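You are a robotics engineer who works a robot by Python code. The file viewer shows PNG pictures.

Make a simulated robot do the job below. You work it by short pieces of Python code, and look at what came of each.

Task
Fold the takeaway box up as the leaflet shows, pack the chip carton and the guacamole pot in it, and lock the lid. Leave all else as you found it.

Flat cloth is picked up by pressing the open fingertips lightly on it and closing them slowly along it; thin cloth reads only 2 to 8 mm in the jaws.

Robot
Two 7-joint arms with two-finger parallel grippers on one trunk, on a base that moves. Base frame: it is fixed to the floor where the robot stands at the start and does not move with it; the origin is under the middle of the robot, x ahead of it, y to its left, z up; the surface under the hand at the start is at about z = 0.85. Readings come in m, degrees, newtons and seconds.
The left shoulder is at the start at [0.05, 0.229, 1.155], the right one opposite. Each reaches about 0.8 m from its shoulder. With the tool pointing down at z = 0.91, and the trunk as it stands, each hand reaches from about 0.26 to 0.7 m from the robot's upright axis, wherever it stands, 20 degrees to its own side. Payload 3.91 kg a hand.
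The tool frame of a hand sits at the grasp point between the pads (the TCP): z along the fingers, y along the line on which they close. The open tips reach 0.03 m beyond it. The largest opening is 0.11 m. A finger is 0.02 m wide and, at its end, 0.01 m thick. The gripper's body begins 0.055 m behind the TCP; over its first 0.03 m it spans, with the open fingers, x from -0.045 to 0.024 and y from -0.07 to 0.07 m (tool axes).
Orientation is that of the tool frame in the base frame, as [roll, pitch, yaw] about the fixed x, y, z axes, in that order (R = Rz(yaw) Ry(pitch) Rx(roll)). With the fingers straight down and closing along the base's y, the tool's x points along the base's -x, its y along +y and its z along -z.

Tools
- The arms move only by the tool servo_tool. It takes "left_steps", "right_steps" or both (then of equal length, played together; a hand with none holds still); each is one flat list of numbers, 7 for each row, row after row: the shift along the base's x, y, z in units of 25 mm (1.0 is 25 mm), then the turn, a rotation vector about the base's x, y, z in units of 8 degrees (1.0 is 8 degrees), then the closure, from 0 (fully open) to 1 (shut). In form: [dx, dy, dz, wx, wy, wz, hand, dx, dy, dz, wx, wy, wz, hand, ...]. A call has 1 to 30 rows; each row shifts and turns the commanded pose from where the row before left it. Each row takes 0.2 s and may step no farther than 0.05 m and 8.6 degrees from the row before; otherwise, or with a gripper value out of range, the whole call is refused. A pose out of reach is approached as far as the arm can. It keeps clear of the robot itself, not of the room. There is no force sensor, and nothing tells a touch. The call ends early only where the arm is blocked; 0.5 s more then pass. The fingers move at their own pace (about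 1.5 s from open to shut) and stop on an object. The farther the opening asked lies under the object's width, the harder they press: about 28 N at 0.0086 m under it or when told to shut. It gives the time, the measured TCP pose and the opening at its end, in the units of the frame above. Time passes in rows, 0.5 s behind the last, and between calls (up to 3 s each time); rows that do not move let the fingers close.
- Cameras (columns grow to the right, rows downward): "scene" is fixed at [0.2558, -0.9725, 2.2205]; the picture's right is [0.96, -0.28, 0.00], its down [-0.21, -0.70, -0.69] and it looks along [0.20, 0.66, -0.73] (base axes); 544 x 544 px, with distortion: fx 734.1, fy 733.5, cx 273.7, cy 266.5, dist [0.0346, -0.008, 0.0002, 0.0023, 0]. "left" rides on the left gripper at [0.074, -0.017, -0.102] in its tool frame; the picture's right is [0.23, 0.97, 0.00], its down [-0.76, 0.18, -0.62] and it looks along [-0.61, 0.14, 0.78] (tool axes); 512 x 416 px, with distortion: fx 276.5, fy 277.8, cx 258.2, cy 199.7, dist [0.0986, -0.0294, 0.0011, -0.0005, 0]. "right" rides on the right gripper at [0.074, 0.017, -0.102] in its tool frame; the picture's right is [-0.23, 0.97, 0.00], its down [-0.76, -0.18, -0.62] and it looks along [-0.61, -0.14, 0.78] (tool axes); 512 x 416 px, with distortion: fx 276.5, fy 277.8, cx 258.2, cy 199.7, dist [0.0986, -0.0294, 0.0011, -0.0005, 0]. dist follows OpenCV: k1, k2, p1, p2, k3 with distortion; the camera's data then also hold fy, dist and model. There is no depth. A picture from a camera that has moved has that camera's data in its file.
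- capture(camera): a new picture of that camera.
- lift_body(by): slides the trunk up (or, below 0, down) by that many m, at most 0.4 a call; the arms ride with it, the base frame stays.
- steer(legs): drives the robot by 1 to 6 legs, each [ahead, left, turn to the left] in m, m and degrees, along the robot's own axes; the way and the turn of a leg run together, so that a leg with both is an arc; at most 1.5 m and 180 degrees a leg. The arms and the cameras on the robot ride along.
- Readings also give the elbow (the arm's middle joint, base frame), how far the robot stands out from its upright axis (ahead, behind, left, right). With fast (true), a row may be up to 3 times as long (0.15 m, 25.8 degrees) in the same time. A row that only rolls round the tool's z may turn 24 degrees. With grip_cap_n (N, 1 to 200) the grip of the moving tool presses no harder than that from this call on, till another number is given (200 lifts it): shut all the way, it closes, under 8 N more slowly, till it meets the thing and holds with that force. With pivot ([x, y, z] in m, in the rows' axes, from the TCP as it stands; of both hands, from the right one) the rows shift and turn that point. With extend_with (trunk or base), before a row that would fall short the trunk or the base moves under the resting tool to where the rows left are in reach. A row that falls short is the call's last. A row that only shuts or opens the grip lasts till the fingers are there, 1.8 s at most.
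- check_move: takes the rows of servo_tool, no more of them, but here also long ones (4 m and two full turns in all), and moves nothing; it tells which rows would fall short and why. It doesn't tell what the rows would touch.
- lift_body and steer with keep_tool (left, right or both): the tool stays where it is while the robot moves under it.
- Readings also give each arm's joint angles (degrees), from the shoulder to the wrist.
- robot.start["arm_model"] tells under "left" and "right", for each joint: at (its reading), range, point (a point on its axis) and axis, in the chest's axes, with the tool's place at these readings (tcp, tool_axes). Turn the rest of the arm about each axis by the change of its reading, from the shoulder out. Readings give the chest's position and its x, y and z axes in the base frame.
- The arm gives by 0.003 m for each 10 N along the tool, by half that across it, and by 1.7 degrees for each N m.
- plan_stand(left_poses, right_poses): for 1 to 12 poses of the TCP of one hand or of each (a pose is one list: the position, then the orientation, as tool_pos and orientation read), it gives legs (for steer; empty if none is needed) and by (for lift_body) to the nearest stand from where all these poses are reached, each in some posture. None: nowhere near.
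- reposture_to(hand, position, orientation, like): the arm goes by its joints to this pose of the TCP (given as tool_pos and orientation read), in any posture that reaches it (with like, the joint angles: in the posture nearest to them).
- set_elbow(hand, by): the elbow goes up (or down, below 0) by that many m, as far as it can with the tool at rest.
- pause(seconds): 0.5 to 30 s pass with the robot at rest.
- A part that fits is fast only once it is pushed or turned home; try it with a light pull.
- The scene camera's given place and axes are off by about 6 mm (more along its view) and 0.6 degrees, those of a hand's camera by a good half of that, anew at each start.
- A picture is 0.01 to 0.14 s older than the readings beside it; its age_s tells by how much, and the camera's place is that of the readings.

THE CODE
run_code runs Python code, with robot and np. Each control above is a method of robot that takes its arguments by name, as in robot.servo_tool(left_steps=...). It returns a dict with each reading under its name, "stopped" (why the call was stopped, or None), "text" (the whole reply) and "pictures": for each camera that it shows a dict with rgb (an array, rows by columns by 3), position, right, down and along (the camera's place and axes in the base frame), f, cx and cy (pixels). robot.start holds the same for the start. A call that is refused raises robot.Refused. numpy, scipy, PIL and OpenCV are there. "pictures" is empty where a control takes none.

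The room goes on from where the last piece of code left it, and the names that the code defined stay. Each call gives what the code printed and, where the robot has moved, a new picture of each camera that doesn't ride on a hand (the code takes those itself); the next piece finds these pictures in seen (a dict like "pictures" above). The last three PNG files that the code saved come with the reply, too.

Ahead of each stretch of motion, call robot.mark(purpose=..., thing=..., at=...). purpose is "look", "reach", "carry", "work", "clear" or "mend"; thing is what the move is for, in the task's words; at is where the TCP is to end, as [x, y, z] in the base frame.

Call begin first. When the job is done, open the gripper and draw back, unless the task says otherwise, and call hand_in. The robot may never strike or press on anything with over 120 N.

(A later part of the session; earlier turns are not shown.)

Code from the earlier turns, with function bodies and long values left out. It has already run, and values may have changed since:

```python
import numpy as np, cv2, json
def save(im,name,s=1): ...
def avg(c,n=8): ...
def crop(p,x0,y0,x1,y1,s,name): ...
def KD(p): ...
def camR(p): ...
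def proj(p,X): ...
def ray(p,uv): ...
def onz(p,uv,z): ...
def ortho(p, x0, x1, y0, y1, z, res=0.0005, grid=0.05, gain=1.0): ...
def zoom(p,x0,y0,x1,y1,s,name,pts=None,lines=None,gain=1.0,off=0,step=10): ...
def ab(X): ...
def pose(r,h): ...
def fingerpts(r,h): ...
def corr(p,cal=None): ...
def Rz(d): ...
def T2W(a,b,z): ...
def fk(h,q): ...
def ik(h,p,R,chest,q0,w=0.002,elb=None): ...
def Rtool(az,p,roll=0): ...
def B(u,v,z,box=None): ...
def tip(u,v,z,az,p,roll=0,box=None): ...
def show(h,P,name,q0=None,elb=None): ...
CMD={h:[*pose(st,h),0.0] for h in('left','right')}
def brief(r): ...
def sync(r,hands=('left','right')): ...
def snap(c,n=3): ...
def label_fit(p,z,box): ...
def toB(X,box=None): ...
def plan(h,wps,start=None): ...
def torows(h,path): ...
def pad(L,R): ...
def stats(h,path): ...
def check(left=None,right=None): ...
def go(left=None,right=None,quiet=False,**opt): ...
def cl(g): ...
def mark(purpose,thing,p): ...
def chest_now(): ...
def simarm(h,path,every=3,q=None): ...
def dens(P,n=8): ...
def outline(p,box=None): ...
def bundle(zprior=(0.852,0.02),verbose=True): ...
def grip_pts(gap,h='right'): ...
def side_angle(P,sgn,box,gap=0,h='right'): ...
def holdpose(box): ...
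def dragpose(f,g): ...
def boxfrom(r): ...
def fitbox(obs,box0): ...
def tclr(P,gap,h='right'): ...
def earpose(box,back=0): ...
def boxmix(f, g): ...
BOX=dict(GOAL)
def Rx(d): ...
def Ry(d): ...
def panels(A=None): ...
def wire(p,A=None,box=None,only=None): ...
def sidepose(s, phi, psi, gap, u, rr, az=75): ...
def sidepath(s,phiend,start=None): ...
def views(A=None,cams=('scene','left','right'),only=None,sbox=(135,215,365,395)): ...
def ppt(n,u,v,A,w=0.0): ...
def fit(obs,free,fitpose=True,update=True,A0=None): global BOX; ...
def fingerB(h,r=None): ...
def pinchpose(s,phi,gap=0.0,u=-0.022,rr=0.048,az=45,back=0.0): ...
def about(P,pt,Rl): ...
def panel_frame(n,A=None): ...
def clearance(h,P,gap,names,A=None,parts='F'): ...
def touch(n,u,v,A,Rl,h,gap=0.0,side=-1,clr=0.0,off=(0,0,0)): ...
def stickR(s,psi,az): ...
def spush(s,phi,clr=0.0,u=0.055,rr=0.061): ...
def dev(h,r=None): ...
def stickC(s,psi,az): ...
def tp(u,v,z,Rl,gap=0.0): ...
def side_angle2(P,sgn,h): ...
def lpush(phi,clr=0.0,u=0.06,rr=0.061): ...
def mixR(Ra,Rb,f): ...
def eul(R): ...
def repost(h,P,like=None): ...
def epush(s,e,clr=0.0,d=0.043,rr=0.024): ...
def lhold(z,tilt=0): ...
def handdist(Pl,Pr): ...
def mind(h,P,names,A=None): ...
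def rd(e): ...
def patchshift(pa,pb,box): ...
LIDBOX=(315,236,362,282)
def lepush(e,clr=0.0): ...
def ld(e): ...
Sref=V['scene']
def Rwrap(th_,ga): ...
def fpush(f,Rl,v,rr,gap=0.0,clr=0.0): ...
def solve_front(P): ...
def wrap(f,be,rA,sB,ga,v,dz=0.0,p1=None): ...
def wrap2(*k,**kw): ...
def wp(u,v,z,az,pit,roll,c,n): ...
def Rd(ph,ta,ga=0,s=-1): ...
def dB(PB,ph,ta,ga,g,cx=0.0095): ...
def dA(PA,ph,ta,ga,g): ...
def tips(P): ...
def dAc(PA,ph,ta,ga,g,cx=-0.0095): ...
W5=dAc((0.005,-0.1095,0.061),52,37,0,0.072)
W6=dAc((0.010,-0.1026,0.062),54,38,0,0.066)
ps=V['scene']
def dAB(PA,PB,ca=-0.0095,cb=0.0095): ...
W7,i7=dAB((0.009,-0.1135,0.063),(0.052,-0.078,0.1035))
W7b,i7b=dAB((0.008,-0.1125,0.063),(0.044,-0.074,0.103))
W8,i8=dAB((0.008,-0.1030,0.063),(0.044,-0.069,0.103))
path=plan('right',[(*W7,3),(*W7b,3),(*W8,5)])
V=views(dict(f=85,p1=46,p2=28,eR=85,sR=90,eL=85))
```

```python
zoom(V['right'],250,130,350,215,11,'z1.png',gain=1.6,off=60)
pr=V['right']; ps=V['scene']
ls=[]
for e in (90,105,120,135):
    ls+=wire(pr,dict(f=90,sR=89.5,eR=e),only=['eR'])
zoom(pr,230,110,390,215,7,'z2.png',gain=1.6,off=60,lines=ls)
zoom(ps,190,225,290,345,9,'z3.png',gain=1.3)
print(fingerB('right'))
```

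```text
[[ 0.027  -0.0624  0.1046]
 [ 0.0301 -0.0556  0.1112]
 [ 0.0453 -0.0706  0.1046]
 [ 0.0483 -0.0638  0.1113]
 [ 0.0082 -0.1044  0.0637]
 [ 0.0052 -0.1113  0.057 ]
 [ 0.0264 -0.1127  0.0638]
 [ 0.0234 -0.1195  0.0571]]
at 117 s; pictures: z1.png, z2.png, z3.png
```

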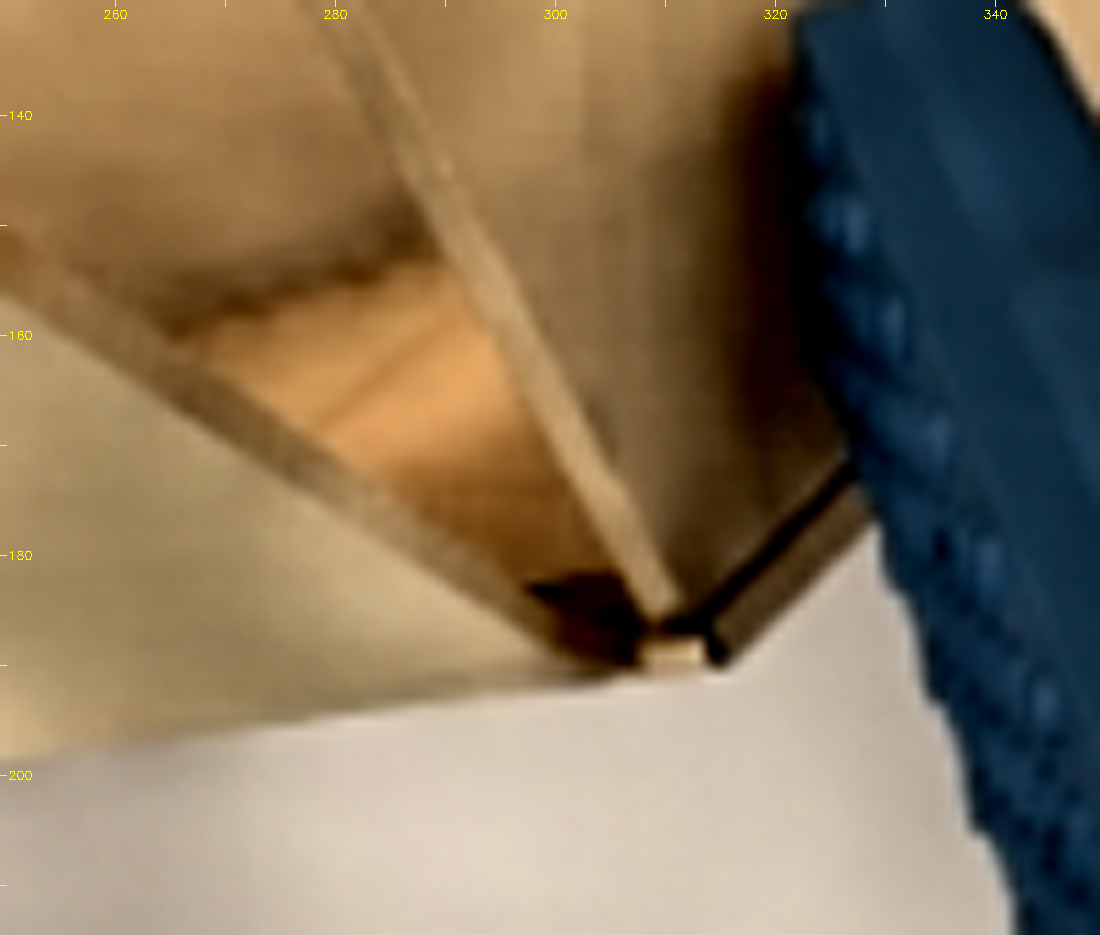

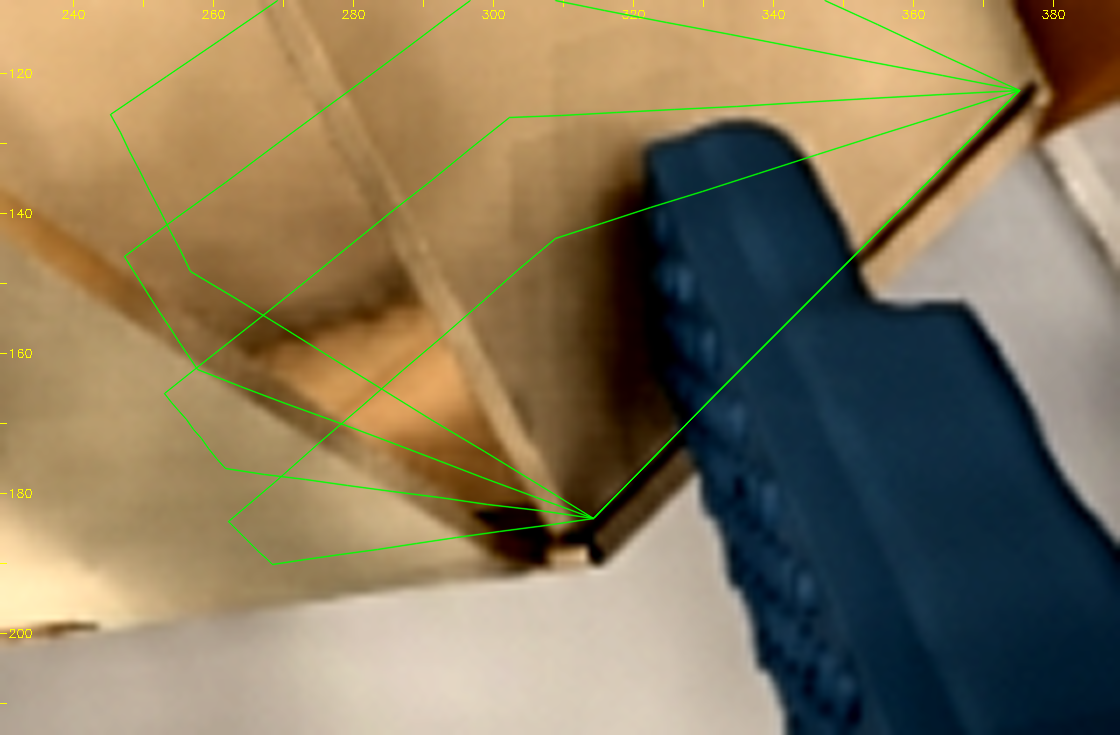

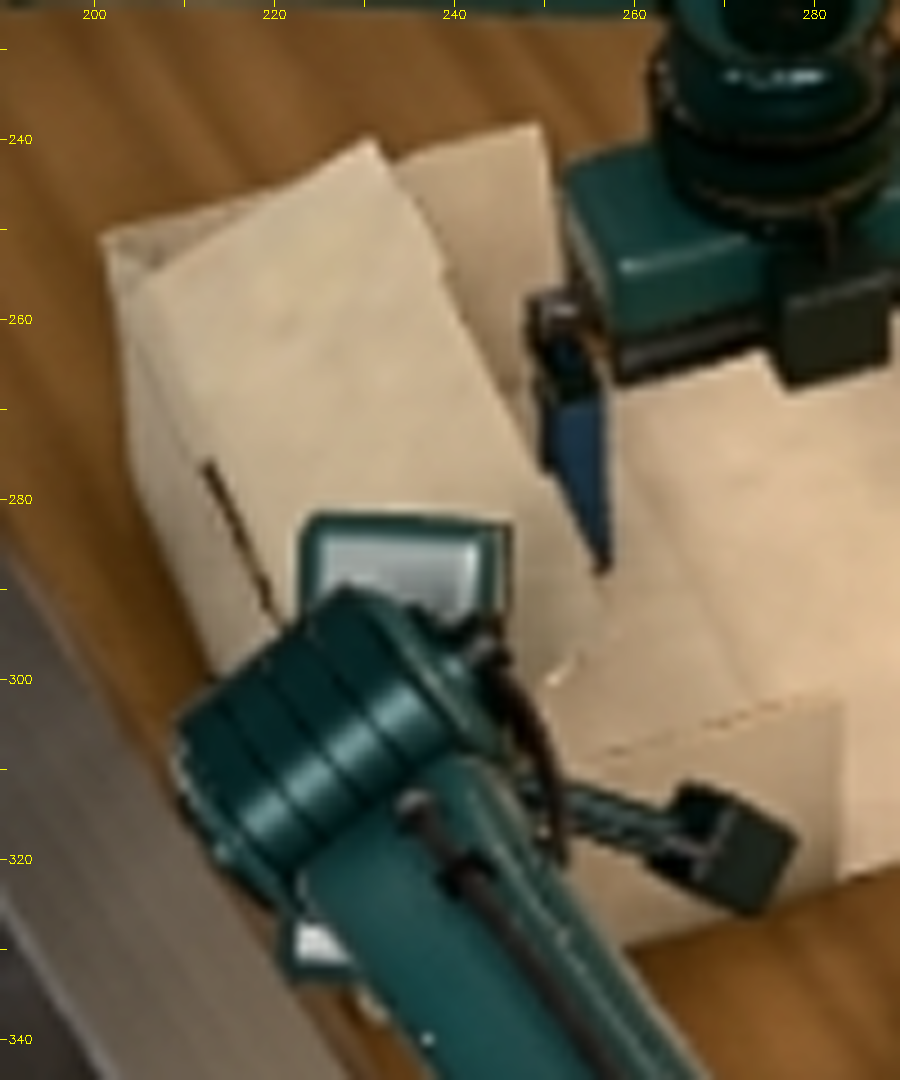

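```python
Rb=Rz(BOX['yaw']); RL=Rb.T@CMD['left'][1]; print(RL.round(2).T)
RL=np.array([[0,1,0],[1,0,0],[0,0,-1.]]).T
def lp(u,v,z,gap,Rl=None): return tp(u,v,z,RL if Rl is None else Rl,gap)
L1=lp(0.172,0.037,0.03,0.105); L2=lp(0.172,0.075,0.098,0.085); L3=lp(0.135,0.150,0.098,0.06); L4=lp(0.05,0.156,0.055,0.05)
path=plan('left',[(*L1,3),(*L2,4),(*L3,4),(*L4,5)])
Anow=dict(f=90.5,p1=42,p2=24,sR=90,eR=91,sL=71,eL=92)
print(stats('left',path)); simarm('left',path,every=3)
for P in path: g=0.11*(1-P[2]); print({k:v[0] for k,v in clearance('left',P,g,['sL','eL','i'],Anow).items()},{k:v[0] for k,v in clearance('left',P,g,['sL','i'],Anow,'B').items()},round(handdist(P,CMD['right']),3))
check(left=path)
```

```text
[[-0.01  1.   -0.  ]
 [ 1.    0.01  0.04]
 [ 0.04  0.   -1.  ]]
(16, np.float64(0.0261), np.float64(1.16))
2 [ 86.  -0. -96.  28.  94. -84. -79.] err 0.000 0.0 elb [0.389 0.178 1.133] wr [0.674 0.088 1.103]
5 [ 92.   2. -95.  28.  95. -89. -81.] err 0.000 0.0 elb [0.389 0.192 1.164] wr [0.679 0.113 1.163]
8 [ 93.  10. -95.  33.  95. -90. -84.] err 0.000 0.0 elb [0.382 0.233 1.169] wr [0.676 0.17  1.171]
11 [ 93.  24. -95.  53.  95. -89. -78.] err 0.000 0.0 elb [0.356 0.304 1.17 ] wr [0.642 0.21  1.166]
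14 [ 91.  36. -96.  75.  92. -85. -69.] err 0.000 0.0 elb [0.318 0.361 1.159] wr [0.584 0.224 1.134]
15 [ 91.  38. -97.  78.  92. -84. -68.] err 0.000 0.0 elb [0.312 0.369 1.157] wr [0.575 0.226 1.128]
{'sL': 0.0573, 'eL': 0.0884, 'i': 0.0351} {'sL': 0.0465, 'i': 0.0176} 0.071
{'sL': 0.0582, 'eL': 0.094, 'i': 0.0239} {'sL': 0.0622, 'i': 0.022} 0.075
{'sL': 0.0621, 'eL': 0.098, 'i': 0.0206} {'sL': 0.0785, 'i': 0.0242} 0.078
{'sL': 0.0641, 'eL': 0.1007, 'i': 0.0241} {'sL': 0.0868, 'i': 0.0317} 0.084
{'sL': 0.0628, 'eL': 0.105, 'i': 0.0287} {'sL': 0.0985, 'i': 0.0493} 0.099
{'sL': 0.0578, 'eL': 0.1124, 'i': 0.0332} {'sL': 0.1096, 'i': 0.0662} 0.117
{'sL': 0.0491, 'eL': 0.1165, 'i': 0.0377} {'sL': 0.113, 'i': 0.0734} 0.13
{'sL': 0.0343, 'eL': 0.1161, 'i': 0.0394} {'sL': 0.1098, 'i': 0.0723} 0.143
{'sL': 0.0243, 'eL': 0.1125, 'i': 0.0373} {'sL': 0.1094, 'i': 0.0704} 0.159
{'sL': 0.0244, 'eL': 0.1064, 'i': 0.0432} {'sL': 0.1094, 'i': 0.0706} 0.174
{'sL': 0.0272, 'eL': 0.0976, 'i': 0.0471} {'sL': 0.1093, 'i': 0.071} 0.179
{'sL': 0.0244, 'eL': 0.0828, 'i': 0.0447} {'sL': 0.1053, 'i': 0.0672} 0.176
{'sL': 0.0183, 'eL': 0.0625, 'i': 0.0458} {'sL': 0.0954, 'i': 0.0578} 0.173
{'sL': 0.0165, 'eL': 0.0427, 'i': 0.0472} {'sL': 0.0833, 'i': 0.0462} 0.171
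{'sL': 0.0176, 'eL': 0.0291, 'i': 0.0483} {'sL': 0.0725, 'i': 0.0365} 0.169
{'sL': 0.0183, 'eL': 0.0232, 'i': 0.049} {'sL': 0.0664, 'i': 0.0313} 0.168
left (16, np.float64(0.0261), np.float64(1.16))
every row is in reach
at 117 s; pictures: scene
```

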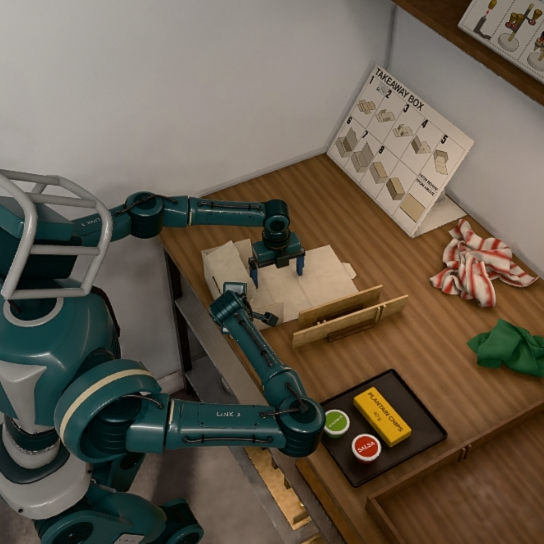

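```python
L3=lp(0.135,0.147,0.098,0.06); L4=lp(0.052,0.151,0.055,0.05)
path=plan('left',[(*L1,3),(*L2,3),(*L3,3),(*L4,5)])
print(stats('left',path),min(clearance('left',P,0.11*(1-P[2]),['sL'],Anow)['sL'][0] for P in path))
mark('reach','left side wall of the takeaway box',L4[0])
r=go(left=path)
V=views(Anow)
print(patchshift(Sref,V['scene'],LIDBOX),dev('left'),dev('right'))
```

```text
(14, np.float64(0.034), np.float64(1.16)) 0.0121
left [0.5104 0.3465 0.9368] dev mm [-0.4  1.2 -0.7] deg [ 0.  -0.1  0.1] gap 0.0505 q [91.4, 37.8, -97.4, 77.9, 92.5, -83.8, -66.9] elbowT [0.313 0.366 1.158]
right [0.4928 0.09   0.9575] dev mm [ 1.7  1.2 -0.6] deg [ 0.2 -0.3 -0.1] gap 0.062 q [79.2, 36.6, -89.0, 120.0, 52.9, -56.6, -47.4] elbowT [ 0.409 -0.429  1.108]
t 120.3 chest [0.073, -0.056, 1.1535] [0.073, -0.058, 20.0]
[ 0.49 -0.58] [-0.4  1.2 -0.7] [ 1.8  1.1 -0.6]
at 120 s; pictures: scene, v_s.png, v_l.png, v_r.png
```

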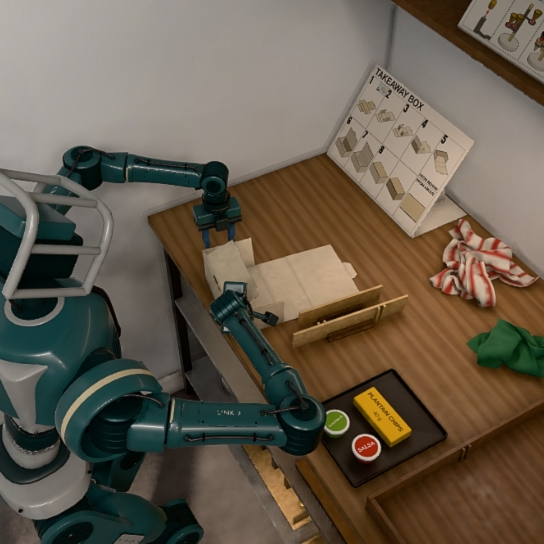

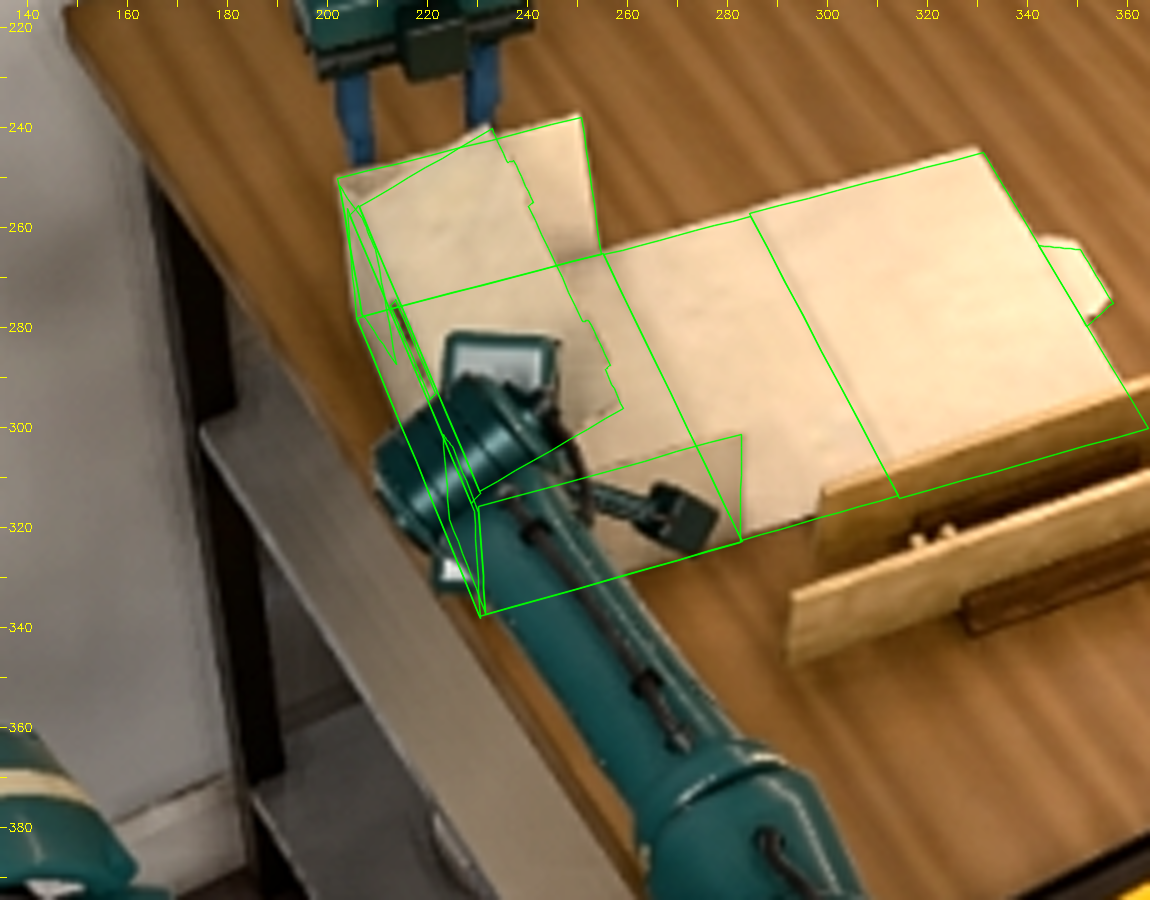

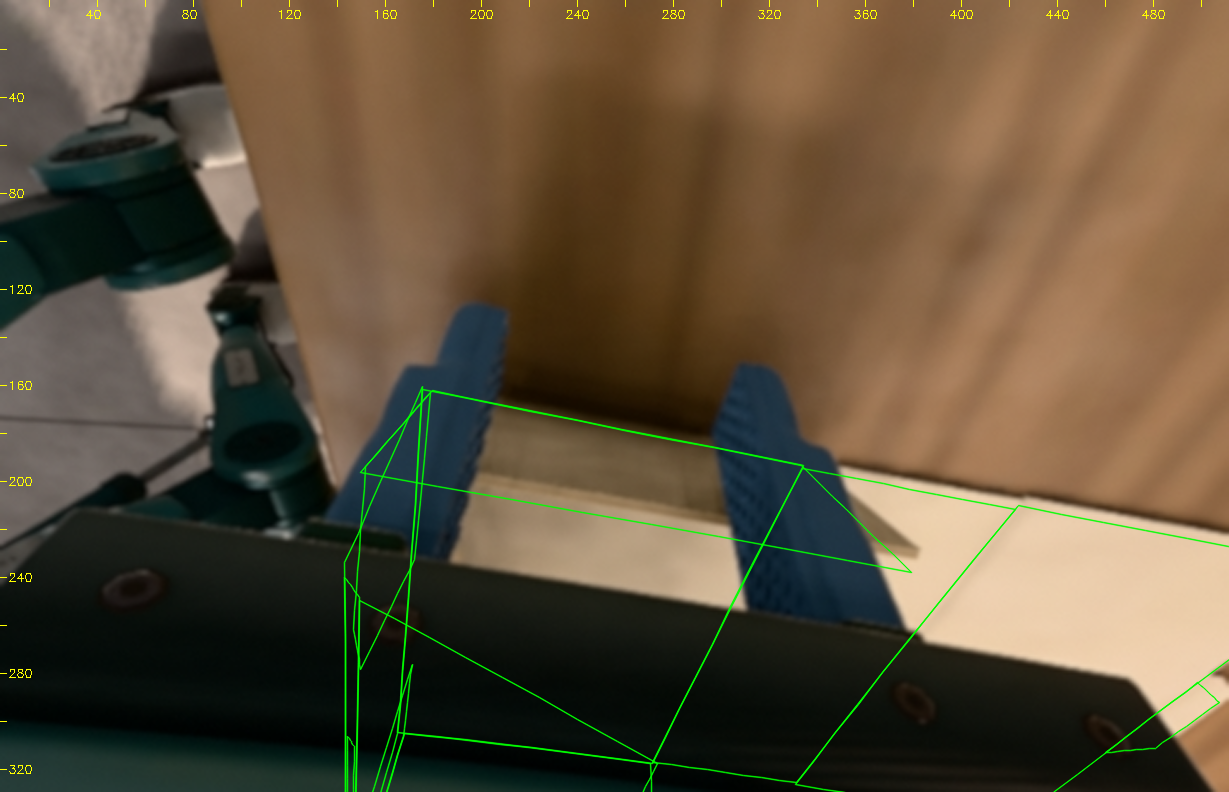

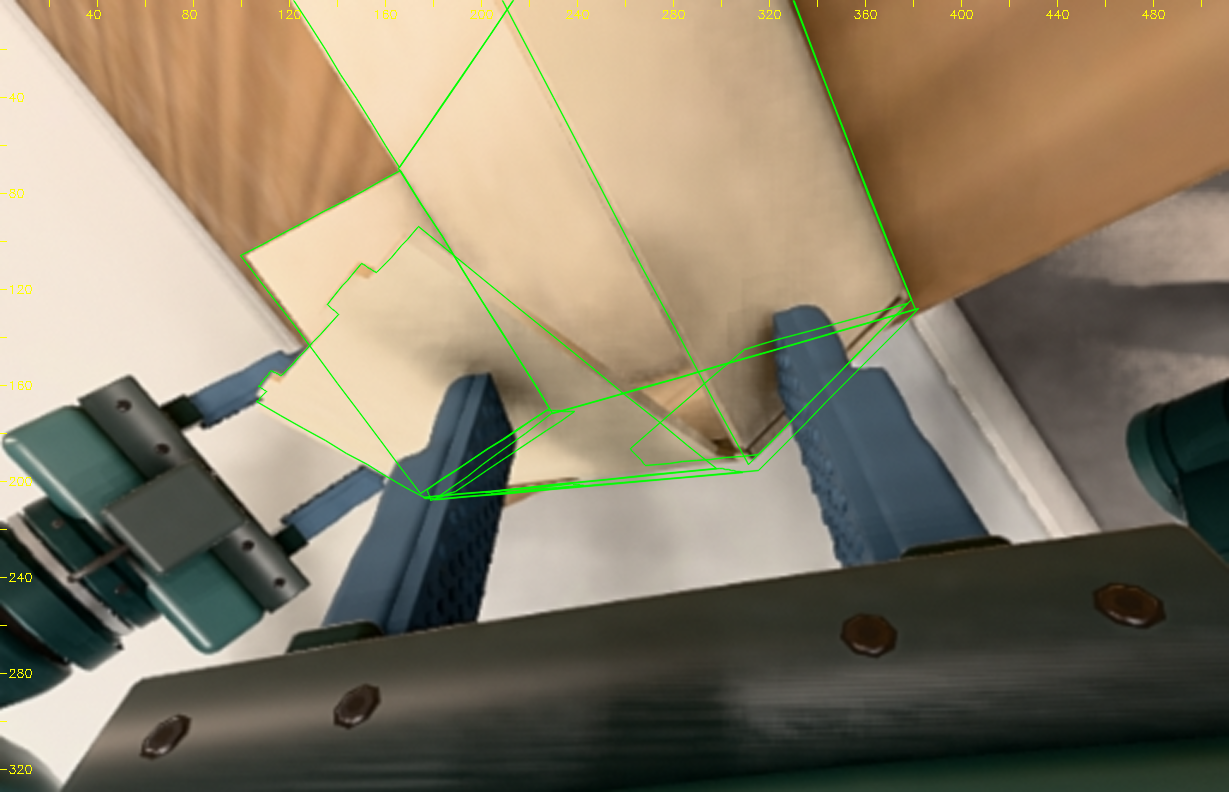

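```python
BOX['o']=B(0.001,0.001,0)
L5=lp(0.045,0.1135,0.05,0.05)
path=plan('left',[(*L5,7)])
mark('work','left side wall of the takeaway box',L5[0])
r=go(left=path)
Anow.update(sL=90,eL=91)
V=views(Anow)
print(patchshift(Sref,V['scene'],LIDBOX),dev('left'),dev('right'))
```

```text
left [0.5075 0.3096 0.9317] dev mm [ 0.6  1.1 -0.8] deg [ 0.  -0.2  0.1] gap 0.0505 q [90.8, 36.0, -97.0, 82.5, 91.5, -83.6, -60.4] elbowT [0.319 0.36  1.156]
right [0.4925 0.0895 0.9571] dev mm [ 1.4  0.7 -1. ] deg [ 0.  -0.3 -0.2] gap 0.062 q [79.2, 36.6, -89.1, 119.9, 53.0, -56.6, -47.4] elbowT [ 0.409 -0.429  1.108]
t 122.0 chest [0.0731, -0.0559, 1.1535] [0.0729, -0.058, 20.0]
[ 0.49 -0.61] [ 0.7  1.  -0.8] [ 1.5  0.6 -1. ]
at 122 s; pictures: scene, v_s.png, v_l.png, v_r.png
```

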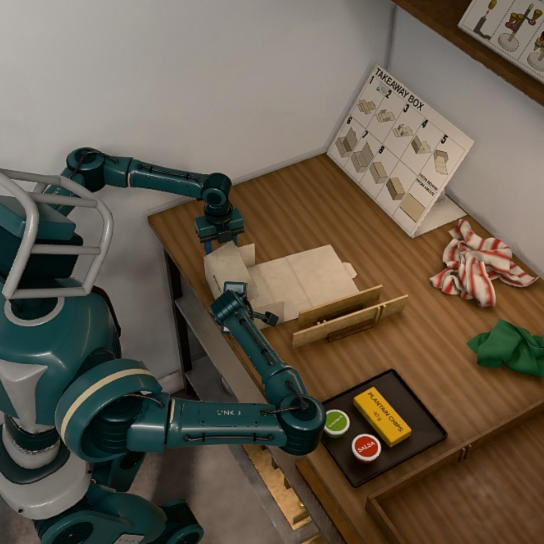

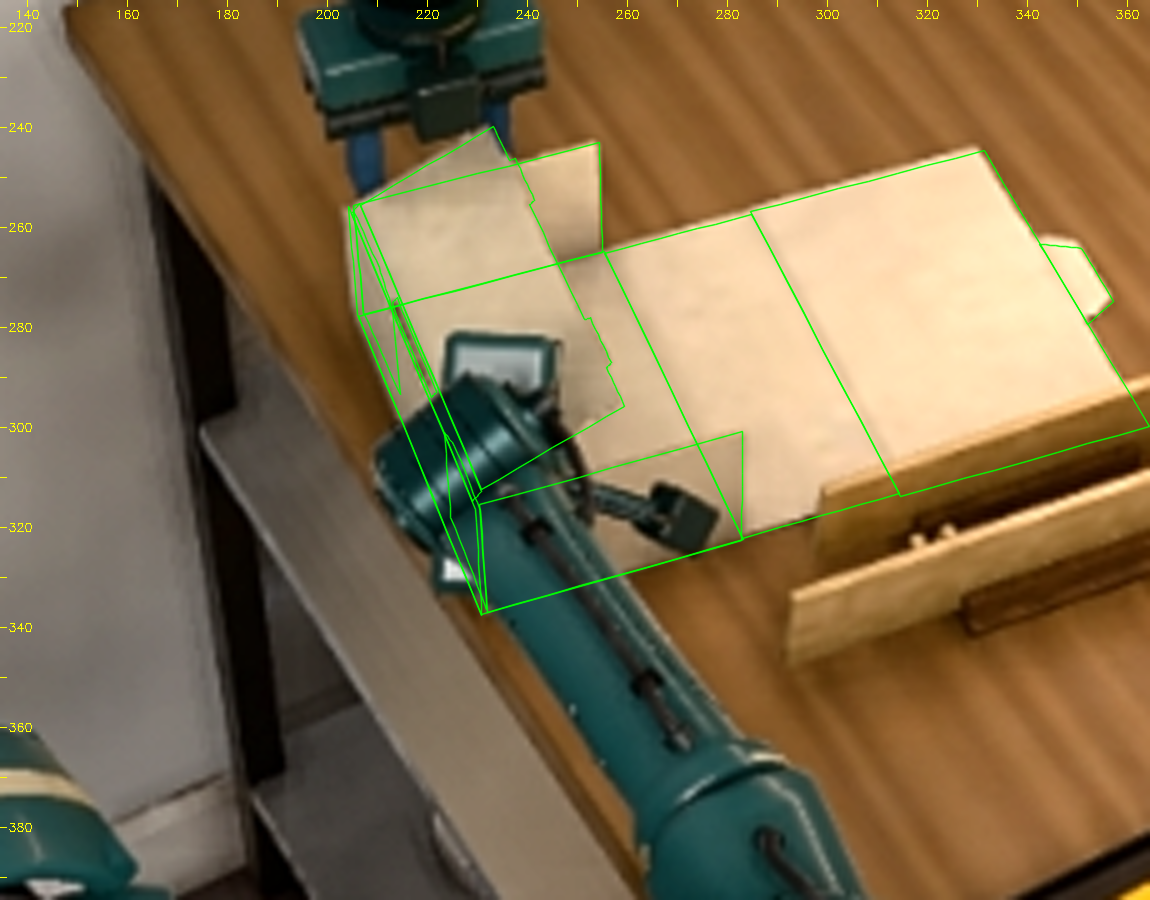

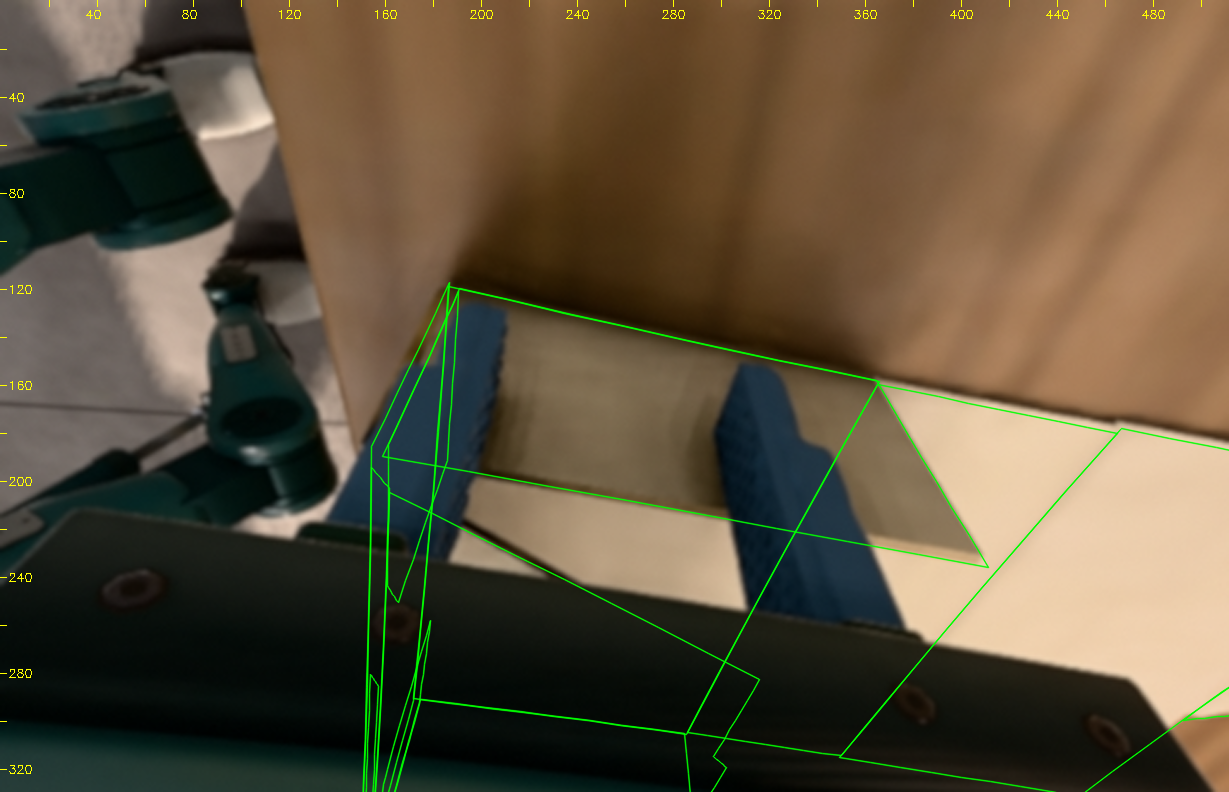

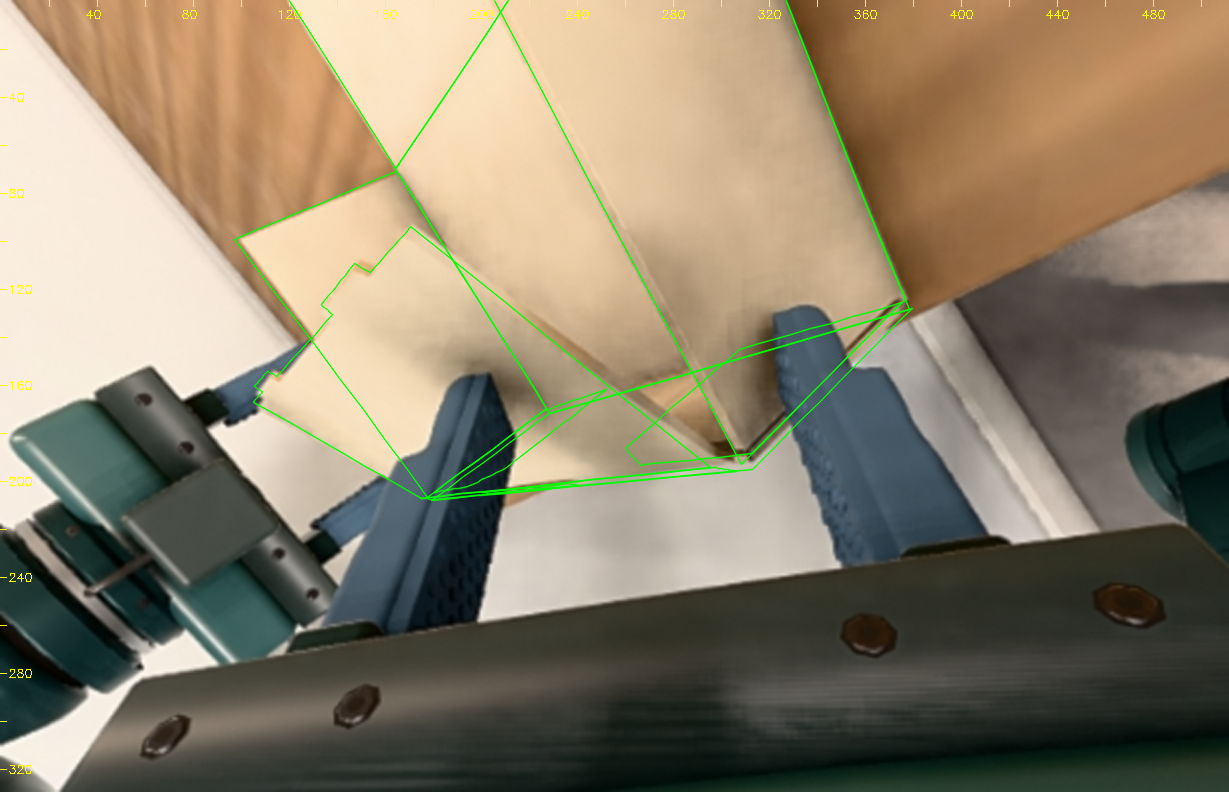

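```python
def angs(be,f=90.4):
    p1=min(0.6*be,88); return dict(f=f,p1=p1,p2=be-p1,sR=90,sL=90,eR=90.5,eL=90.5)
def roll(be,s,PA,ph):
    c=ppt('i',-0.085-s,0,angs(be),-0.0011); cb=0.0095 if be<90 else -0.0095
    h=(c[0]-PA[0]-cb*np.sin(np.radians(ph)))/np.cos(np.radians(ph)); ta=np.degrees(np.arctan2(c[2]-PA[2],h))
    return dA(PA,ph,ta,0,np.hypot(h,c[2]-PA[2])),ta
RK=[(89,0.043,(0.0160,-0.1075,0.057),60),(105,0.034,(0.0085,-0.1105,0.053),54),(120,0.037,(-0.0012,-0.1042,0.048),47),(140,0.042,(-0.0010,-0.1036,0.041),42),(160,0.046,(-0.0008,-0.1032,0.033),37),(176,0.048,(-0.0008,-0.1032,0.029),34)]
RP=[]
for k in RK:
    P,ta=roll(*k); RP.append(P); g=0.11*(1-P[2]); print(k[0],round(ta,1),round(g,4),tips(P),{n:v[0] for n,v in clearance('right',P,g,['f','sR','p','i'],angs(k[0])).items()},round(handdist(CMD['left'],P),3))
path=plan('right',[(P[0],P[1],P[2],4) for P in RP]); print(stats('right',path)); simarm('right',path,every=4)
```

```text
89 27.2 0.0561 [[0.016, -0.1075, 0.057], [0.0492, -0.069, 0.0827], [0.0327, -0.0595, 0.0827]] {'f': 0.0057, 'sR': 0.0005, 'p': 0.0126, 'i': 0.0011} 0.112
105 16.1 0.0692 [[0.0085, -0.1105, 0.053], [0.0552, -0.0623, 0.0722], [0.0399, -0.0512, 0.0722]] {'f': 0.0016, 'sR': 0.0037, 'p': 0.0125, 'i': 0.001} 0.09
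120 10.8 0.0714 [[-0.0012, -0.1042, 0.048], [0.0536, -0.0594, 0.0613], [0.0397, -0.0464, 0.0613]] {'f': 0.002, 'sR': 0.0047, 'p': 0.0112, 'i': 0.0009} 0.078
140 5.0 0.0574 [[-0.001, -0.1036, 0.041], [0.0478, -0.0724, 0.046], [0.0351, -0.0583, 0.046]] {'f': 0.0014, 'sR': 0.0043, 'p': 0.0083, 'i': 0.0008} 0.078
160 1.8 0.0382 [[-0.0008, -0.1032, 0.033], [0.0354, -0.0878, 0.0342], [0.024, -0.0726, 0.0342]] {'f': 0.0011, 'sR': 0.004, 'p': 0.0059, 'i': 0.0008} 0.084
176 1.0 0.0214 [[-0.0008, -0.1032, 0.029], [0.0223, -0.0991, 0.0294], [0.0117, -0.0833, 0.0294]] {'f': 0.001, 'sR': 0.002, 'p': 0.0032, 'i': 0.0008} 0.09
(24, np.float64(0.0037), np.float64(4.4))
3 [ 84.  28. -90. 111.  65. -69. -46.] err 0.000 0.0 elb [ 0.431 -0.385  1.122] wr [ 0.449 -0.085  1.118]
7 [ 86.  21. -90. 102.  74. -78. -44.] err 0.000 0.0 elb [ 0.441 -0.347  1.131] wr [ 0.469 -0.048  1.126]
11 [ 86.  16. -90.  97.  77. -82. -39.] err 0.000 0.0 elb [ 0.444 -0.323  1.13 ] wr [ 0.476 -0.024  1.123]
15 [ 85.  14. -91.  93.  81. -85. -37.] err 0.000 0.0 elb [ 0.445 -0.312  1.125] wr [ 0.489 -0.015  1.115]
19 [ 84.  14. -91.  92.  82. -87. -32.] err 0.000 0.0 elb [ 0.445 -0.311  1.12 ] wr [ 0.492 -0.014  1.106]
23 [ 83.  15. -91.  93.  82. -87. -29.] err 0.000 0.0 elb [ 0.444 -0.314  1.117] wr [ 0.488 -0.017  1.102]
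at 122 s; pictures: none, as the robot has not moved
```

```python
RK[3]=(140,0.042,(-0.0010,-0.1036,0.041),44); RK[4]=(160,0.046,(-0.0008,-0.1032,0.033),42); RK[5]=(176,0.048,(-0.0008,-0.1032,0.029),40)
RP=[roll(*k)[0] for k in RK]
path=plan('right',[(*RP[0],4),(*RP[1],3),(*RP[2],3),(*RP[3],4)]); print(stats('right',path))
mark('work','inner wall of the takeaway box',RP[3][0])
r=go(right=path,grip_cap_n=18)
V=views(angs(140))
print(patchshift(Sref,V['scene'],LIDBOX),dev('left'),dev('right'),0.11*(1-RP[3][2]))
```

```text
(14, np.float64(0.0045), np.float64(4.52))
left [0.5075 0.3096 0.9315] dev mm [ 0.6  1.1 -1. ] deg [ 0.1 -0.1  0.1] gap 0.0507 q [90.8, 36.0, -97.1, 82.5, 91.5, -83.6, -60.5] elbowT [0.319 0.36  1.156]
right [0.4942 0.1082 0.9261] dev mm [ 2.6 -1.   0.2] deg [ 0.1 -0.2 -0.4] gap 0.0609 q [84.5, 14.4, -90.1, 92.1, 80.6, -85.6, -38.9] elbowT [ 0.445 -0.313  1.125]
t 125.1 chest [0.073, -0.0561, 1.1535] [0.073, -0.058, 20.0]
[-0.24 -1.2 ] [ 0.7  1.  -1. ] [ 2.6 -1.1  0.2] 0.05961316096545686
at 125 s; pictures: scene, v_s.png, v_l.png, v_r.png
```

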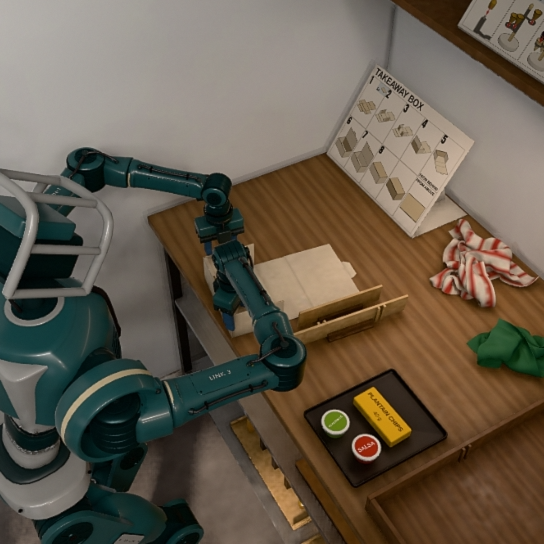

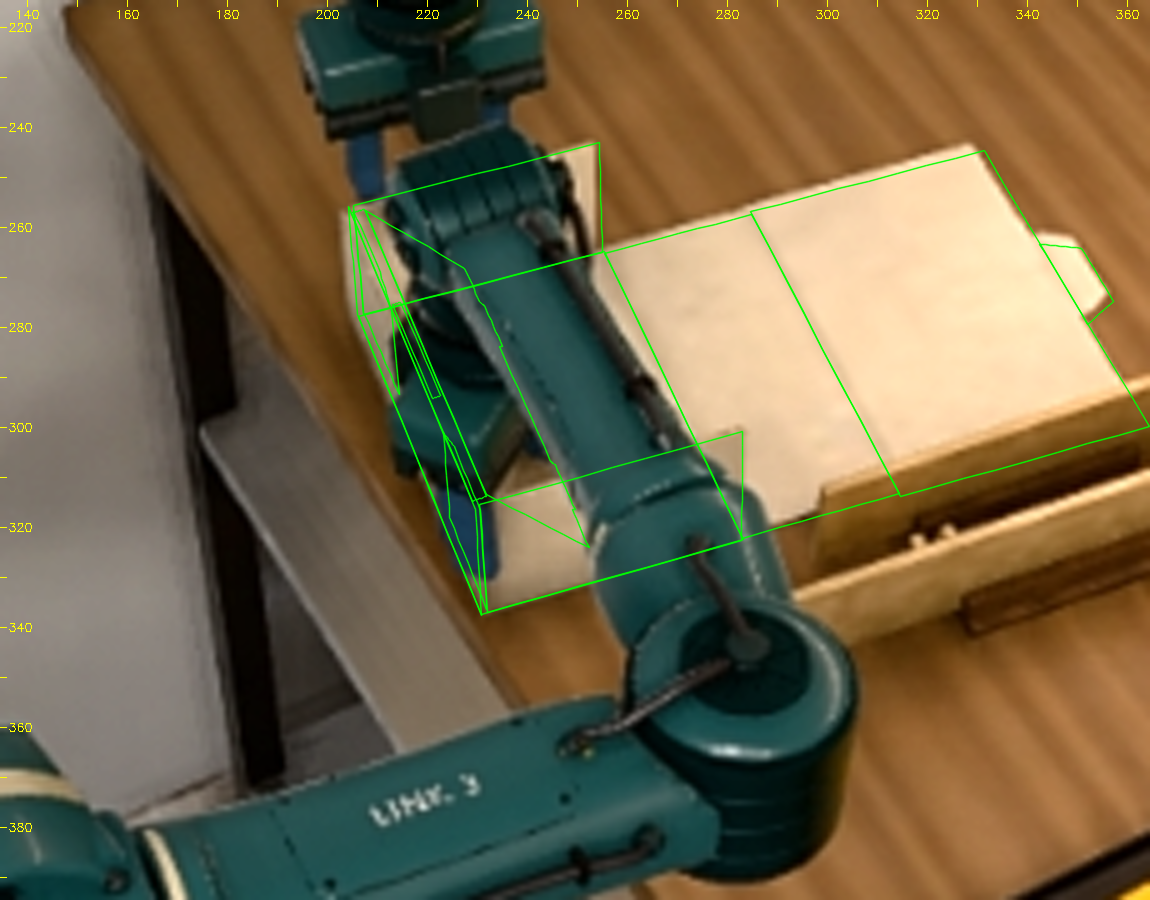

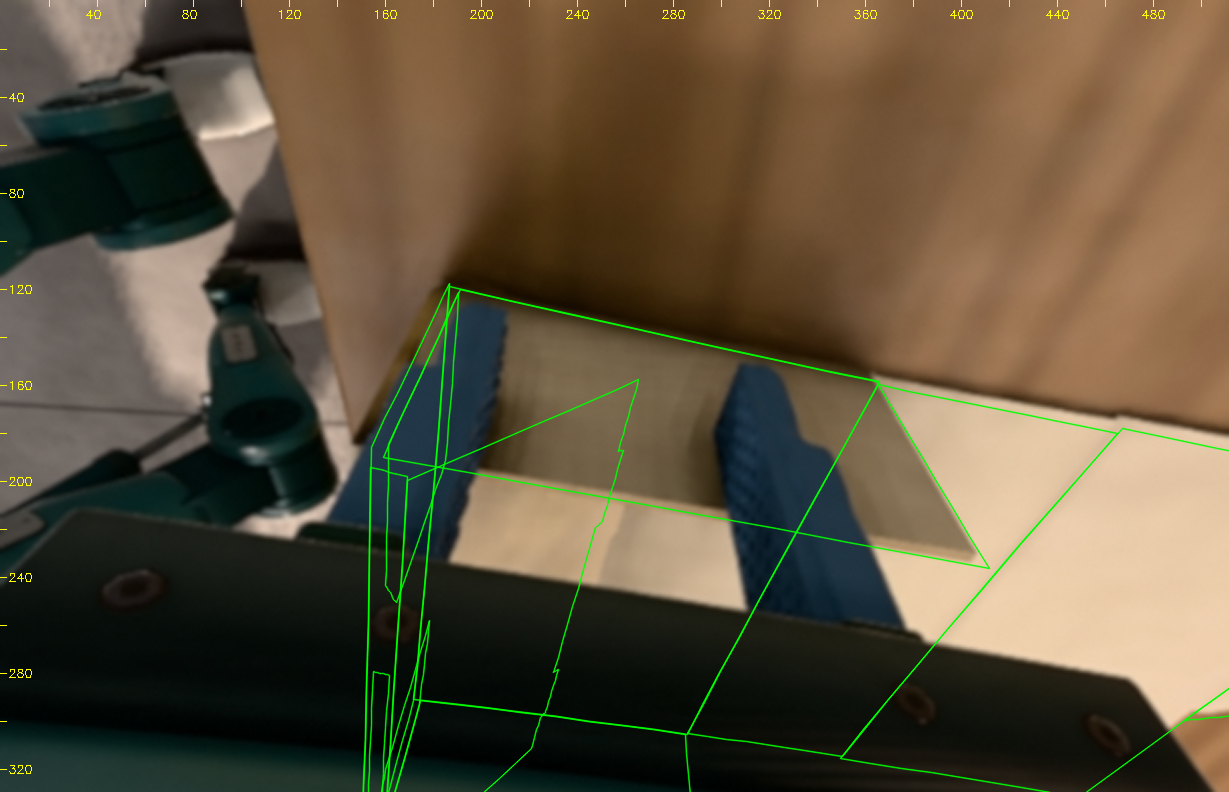

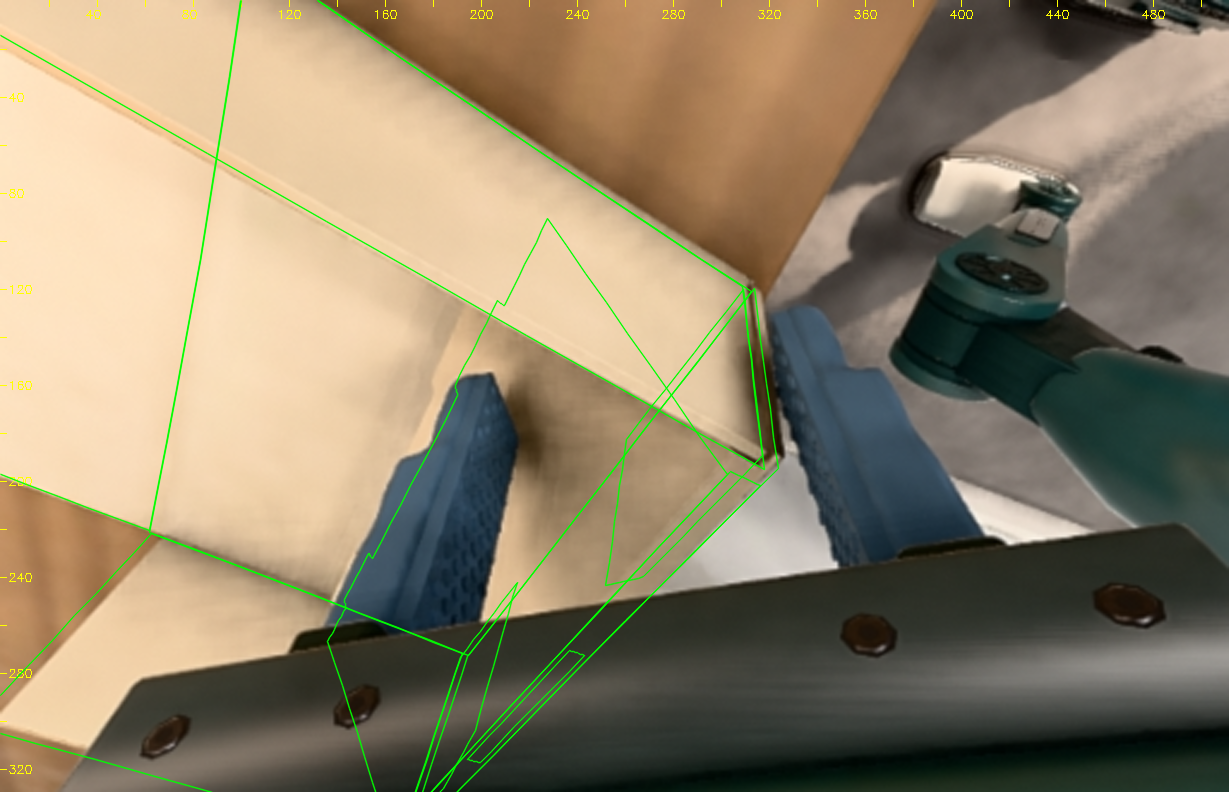

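```python
BOX['o']=B(-0.001,0.0,0)
RP=[roll(*k)[0] for k in RK]
path=plan('right',[(*RP[4],4),(*RP[5],5)]); print(stats('right',path))
mark('work','inner wall of the takeaway box',RP[5][0])
r=go(right=path)
V=views(angs(176))
print(patchshift(Sref,V['scene'],LIDBOX),dev('left'),dev('right'),0.11*(1-RP[5][2])); print(r['text'])
```

```text
(9, np.float64(0.0036), np.float64(1.11))
left [0.5073 0.3098 0.9314] dev mm [ 0.4  1.3 -1.1] deg [ 0.1 -0.1  0.1] gap 0.0507 q [90.8, 36.0, -97.1, 82.5, 91.5, -83.6, -60.5] elbowT [0.319 0.36  1.156]
right [0.4853 0.0988 0.9155] dev mm [4.5 1.2 3.8] deg [ 0.3 -0.5 -0.5] gap 0.0338 q [83.1, 14.5, -90.4, 92.3, 82.1, -87.3, -34.7] elbowT [ 0.443 -0.312  1.115]
t 127.4 chest [0.0729, -0.0559, 1.1536] [0.0729, -0.058, 20.0]
[-2.09 -1.72] [ 0.5  1.2 -1.1] [4.6 1.  3.8] 0.024231080087438645
time: 127.4
left_tool_pos: [0.5073, 0.3098, 0.9314]
left_orientation: [179.9, -0.1, 93.3]
left_finger_gap: 0.0507
left_joint angles: [90.8, 36.0, -97.1, 82.5, 91.5, -83.6, -60.5]
left_elbow: [0.2298, 0.4225, 1.1557]
right_tool_pos: [0.4853, 0.0988, 0.9155]
right_orientation: [-178.6, -0.1, -47.3]
right_finger_gap: 0.0338
right_joint angles: [83.1, 14.5, -90.4, 92.3, 82.1, -87.3, -34.7]
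right_elbow: [0.5017, -0.2038, 1.1154]
right joints allow a turn about the tool's z of: [220.0, -130.0]
trunk travel left (down, up): [-0.375, 0.128]
robot x, y, heading: [0.0729, -0.058, 20.0]
stands out: [0.593, 0.295, 0.462, 0.34]
chest position: [0.0729, -0.0559, 1.1536]
chest axes: [[0.9393, 0.3432, 0.0004], [-0.3432, 0.9393, -0.0001], [-0.0004, 0.0, 1.0]]
at 127 s; pictures: scene, v_s.png, v_l.png, v_r.png
```

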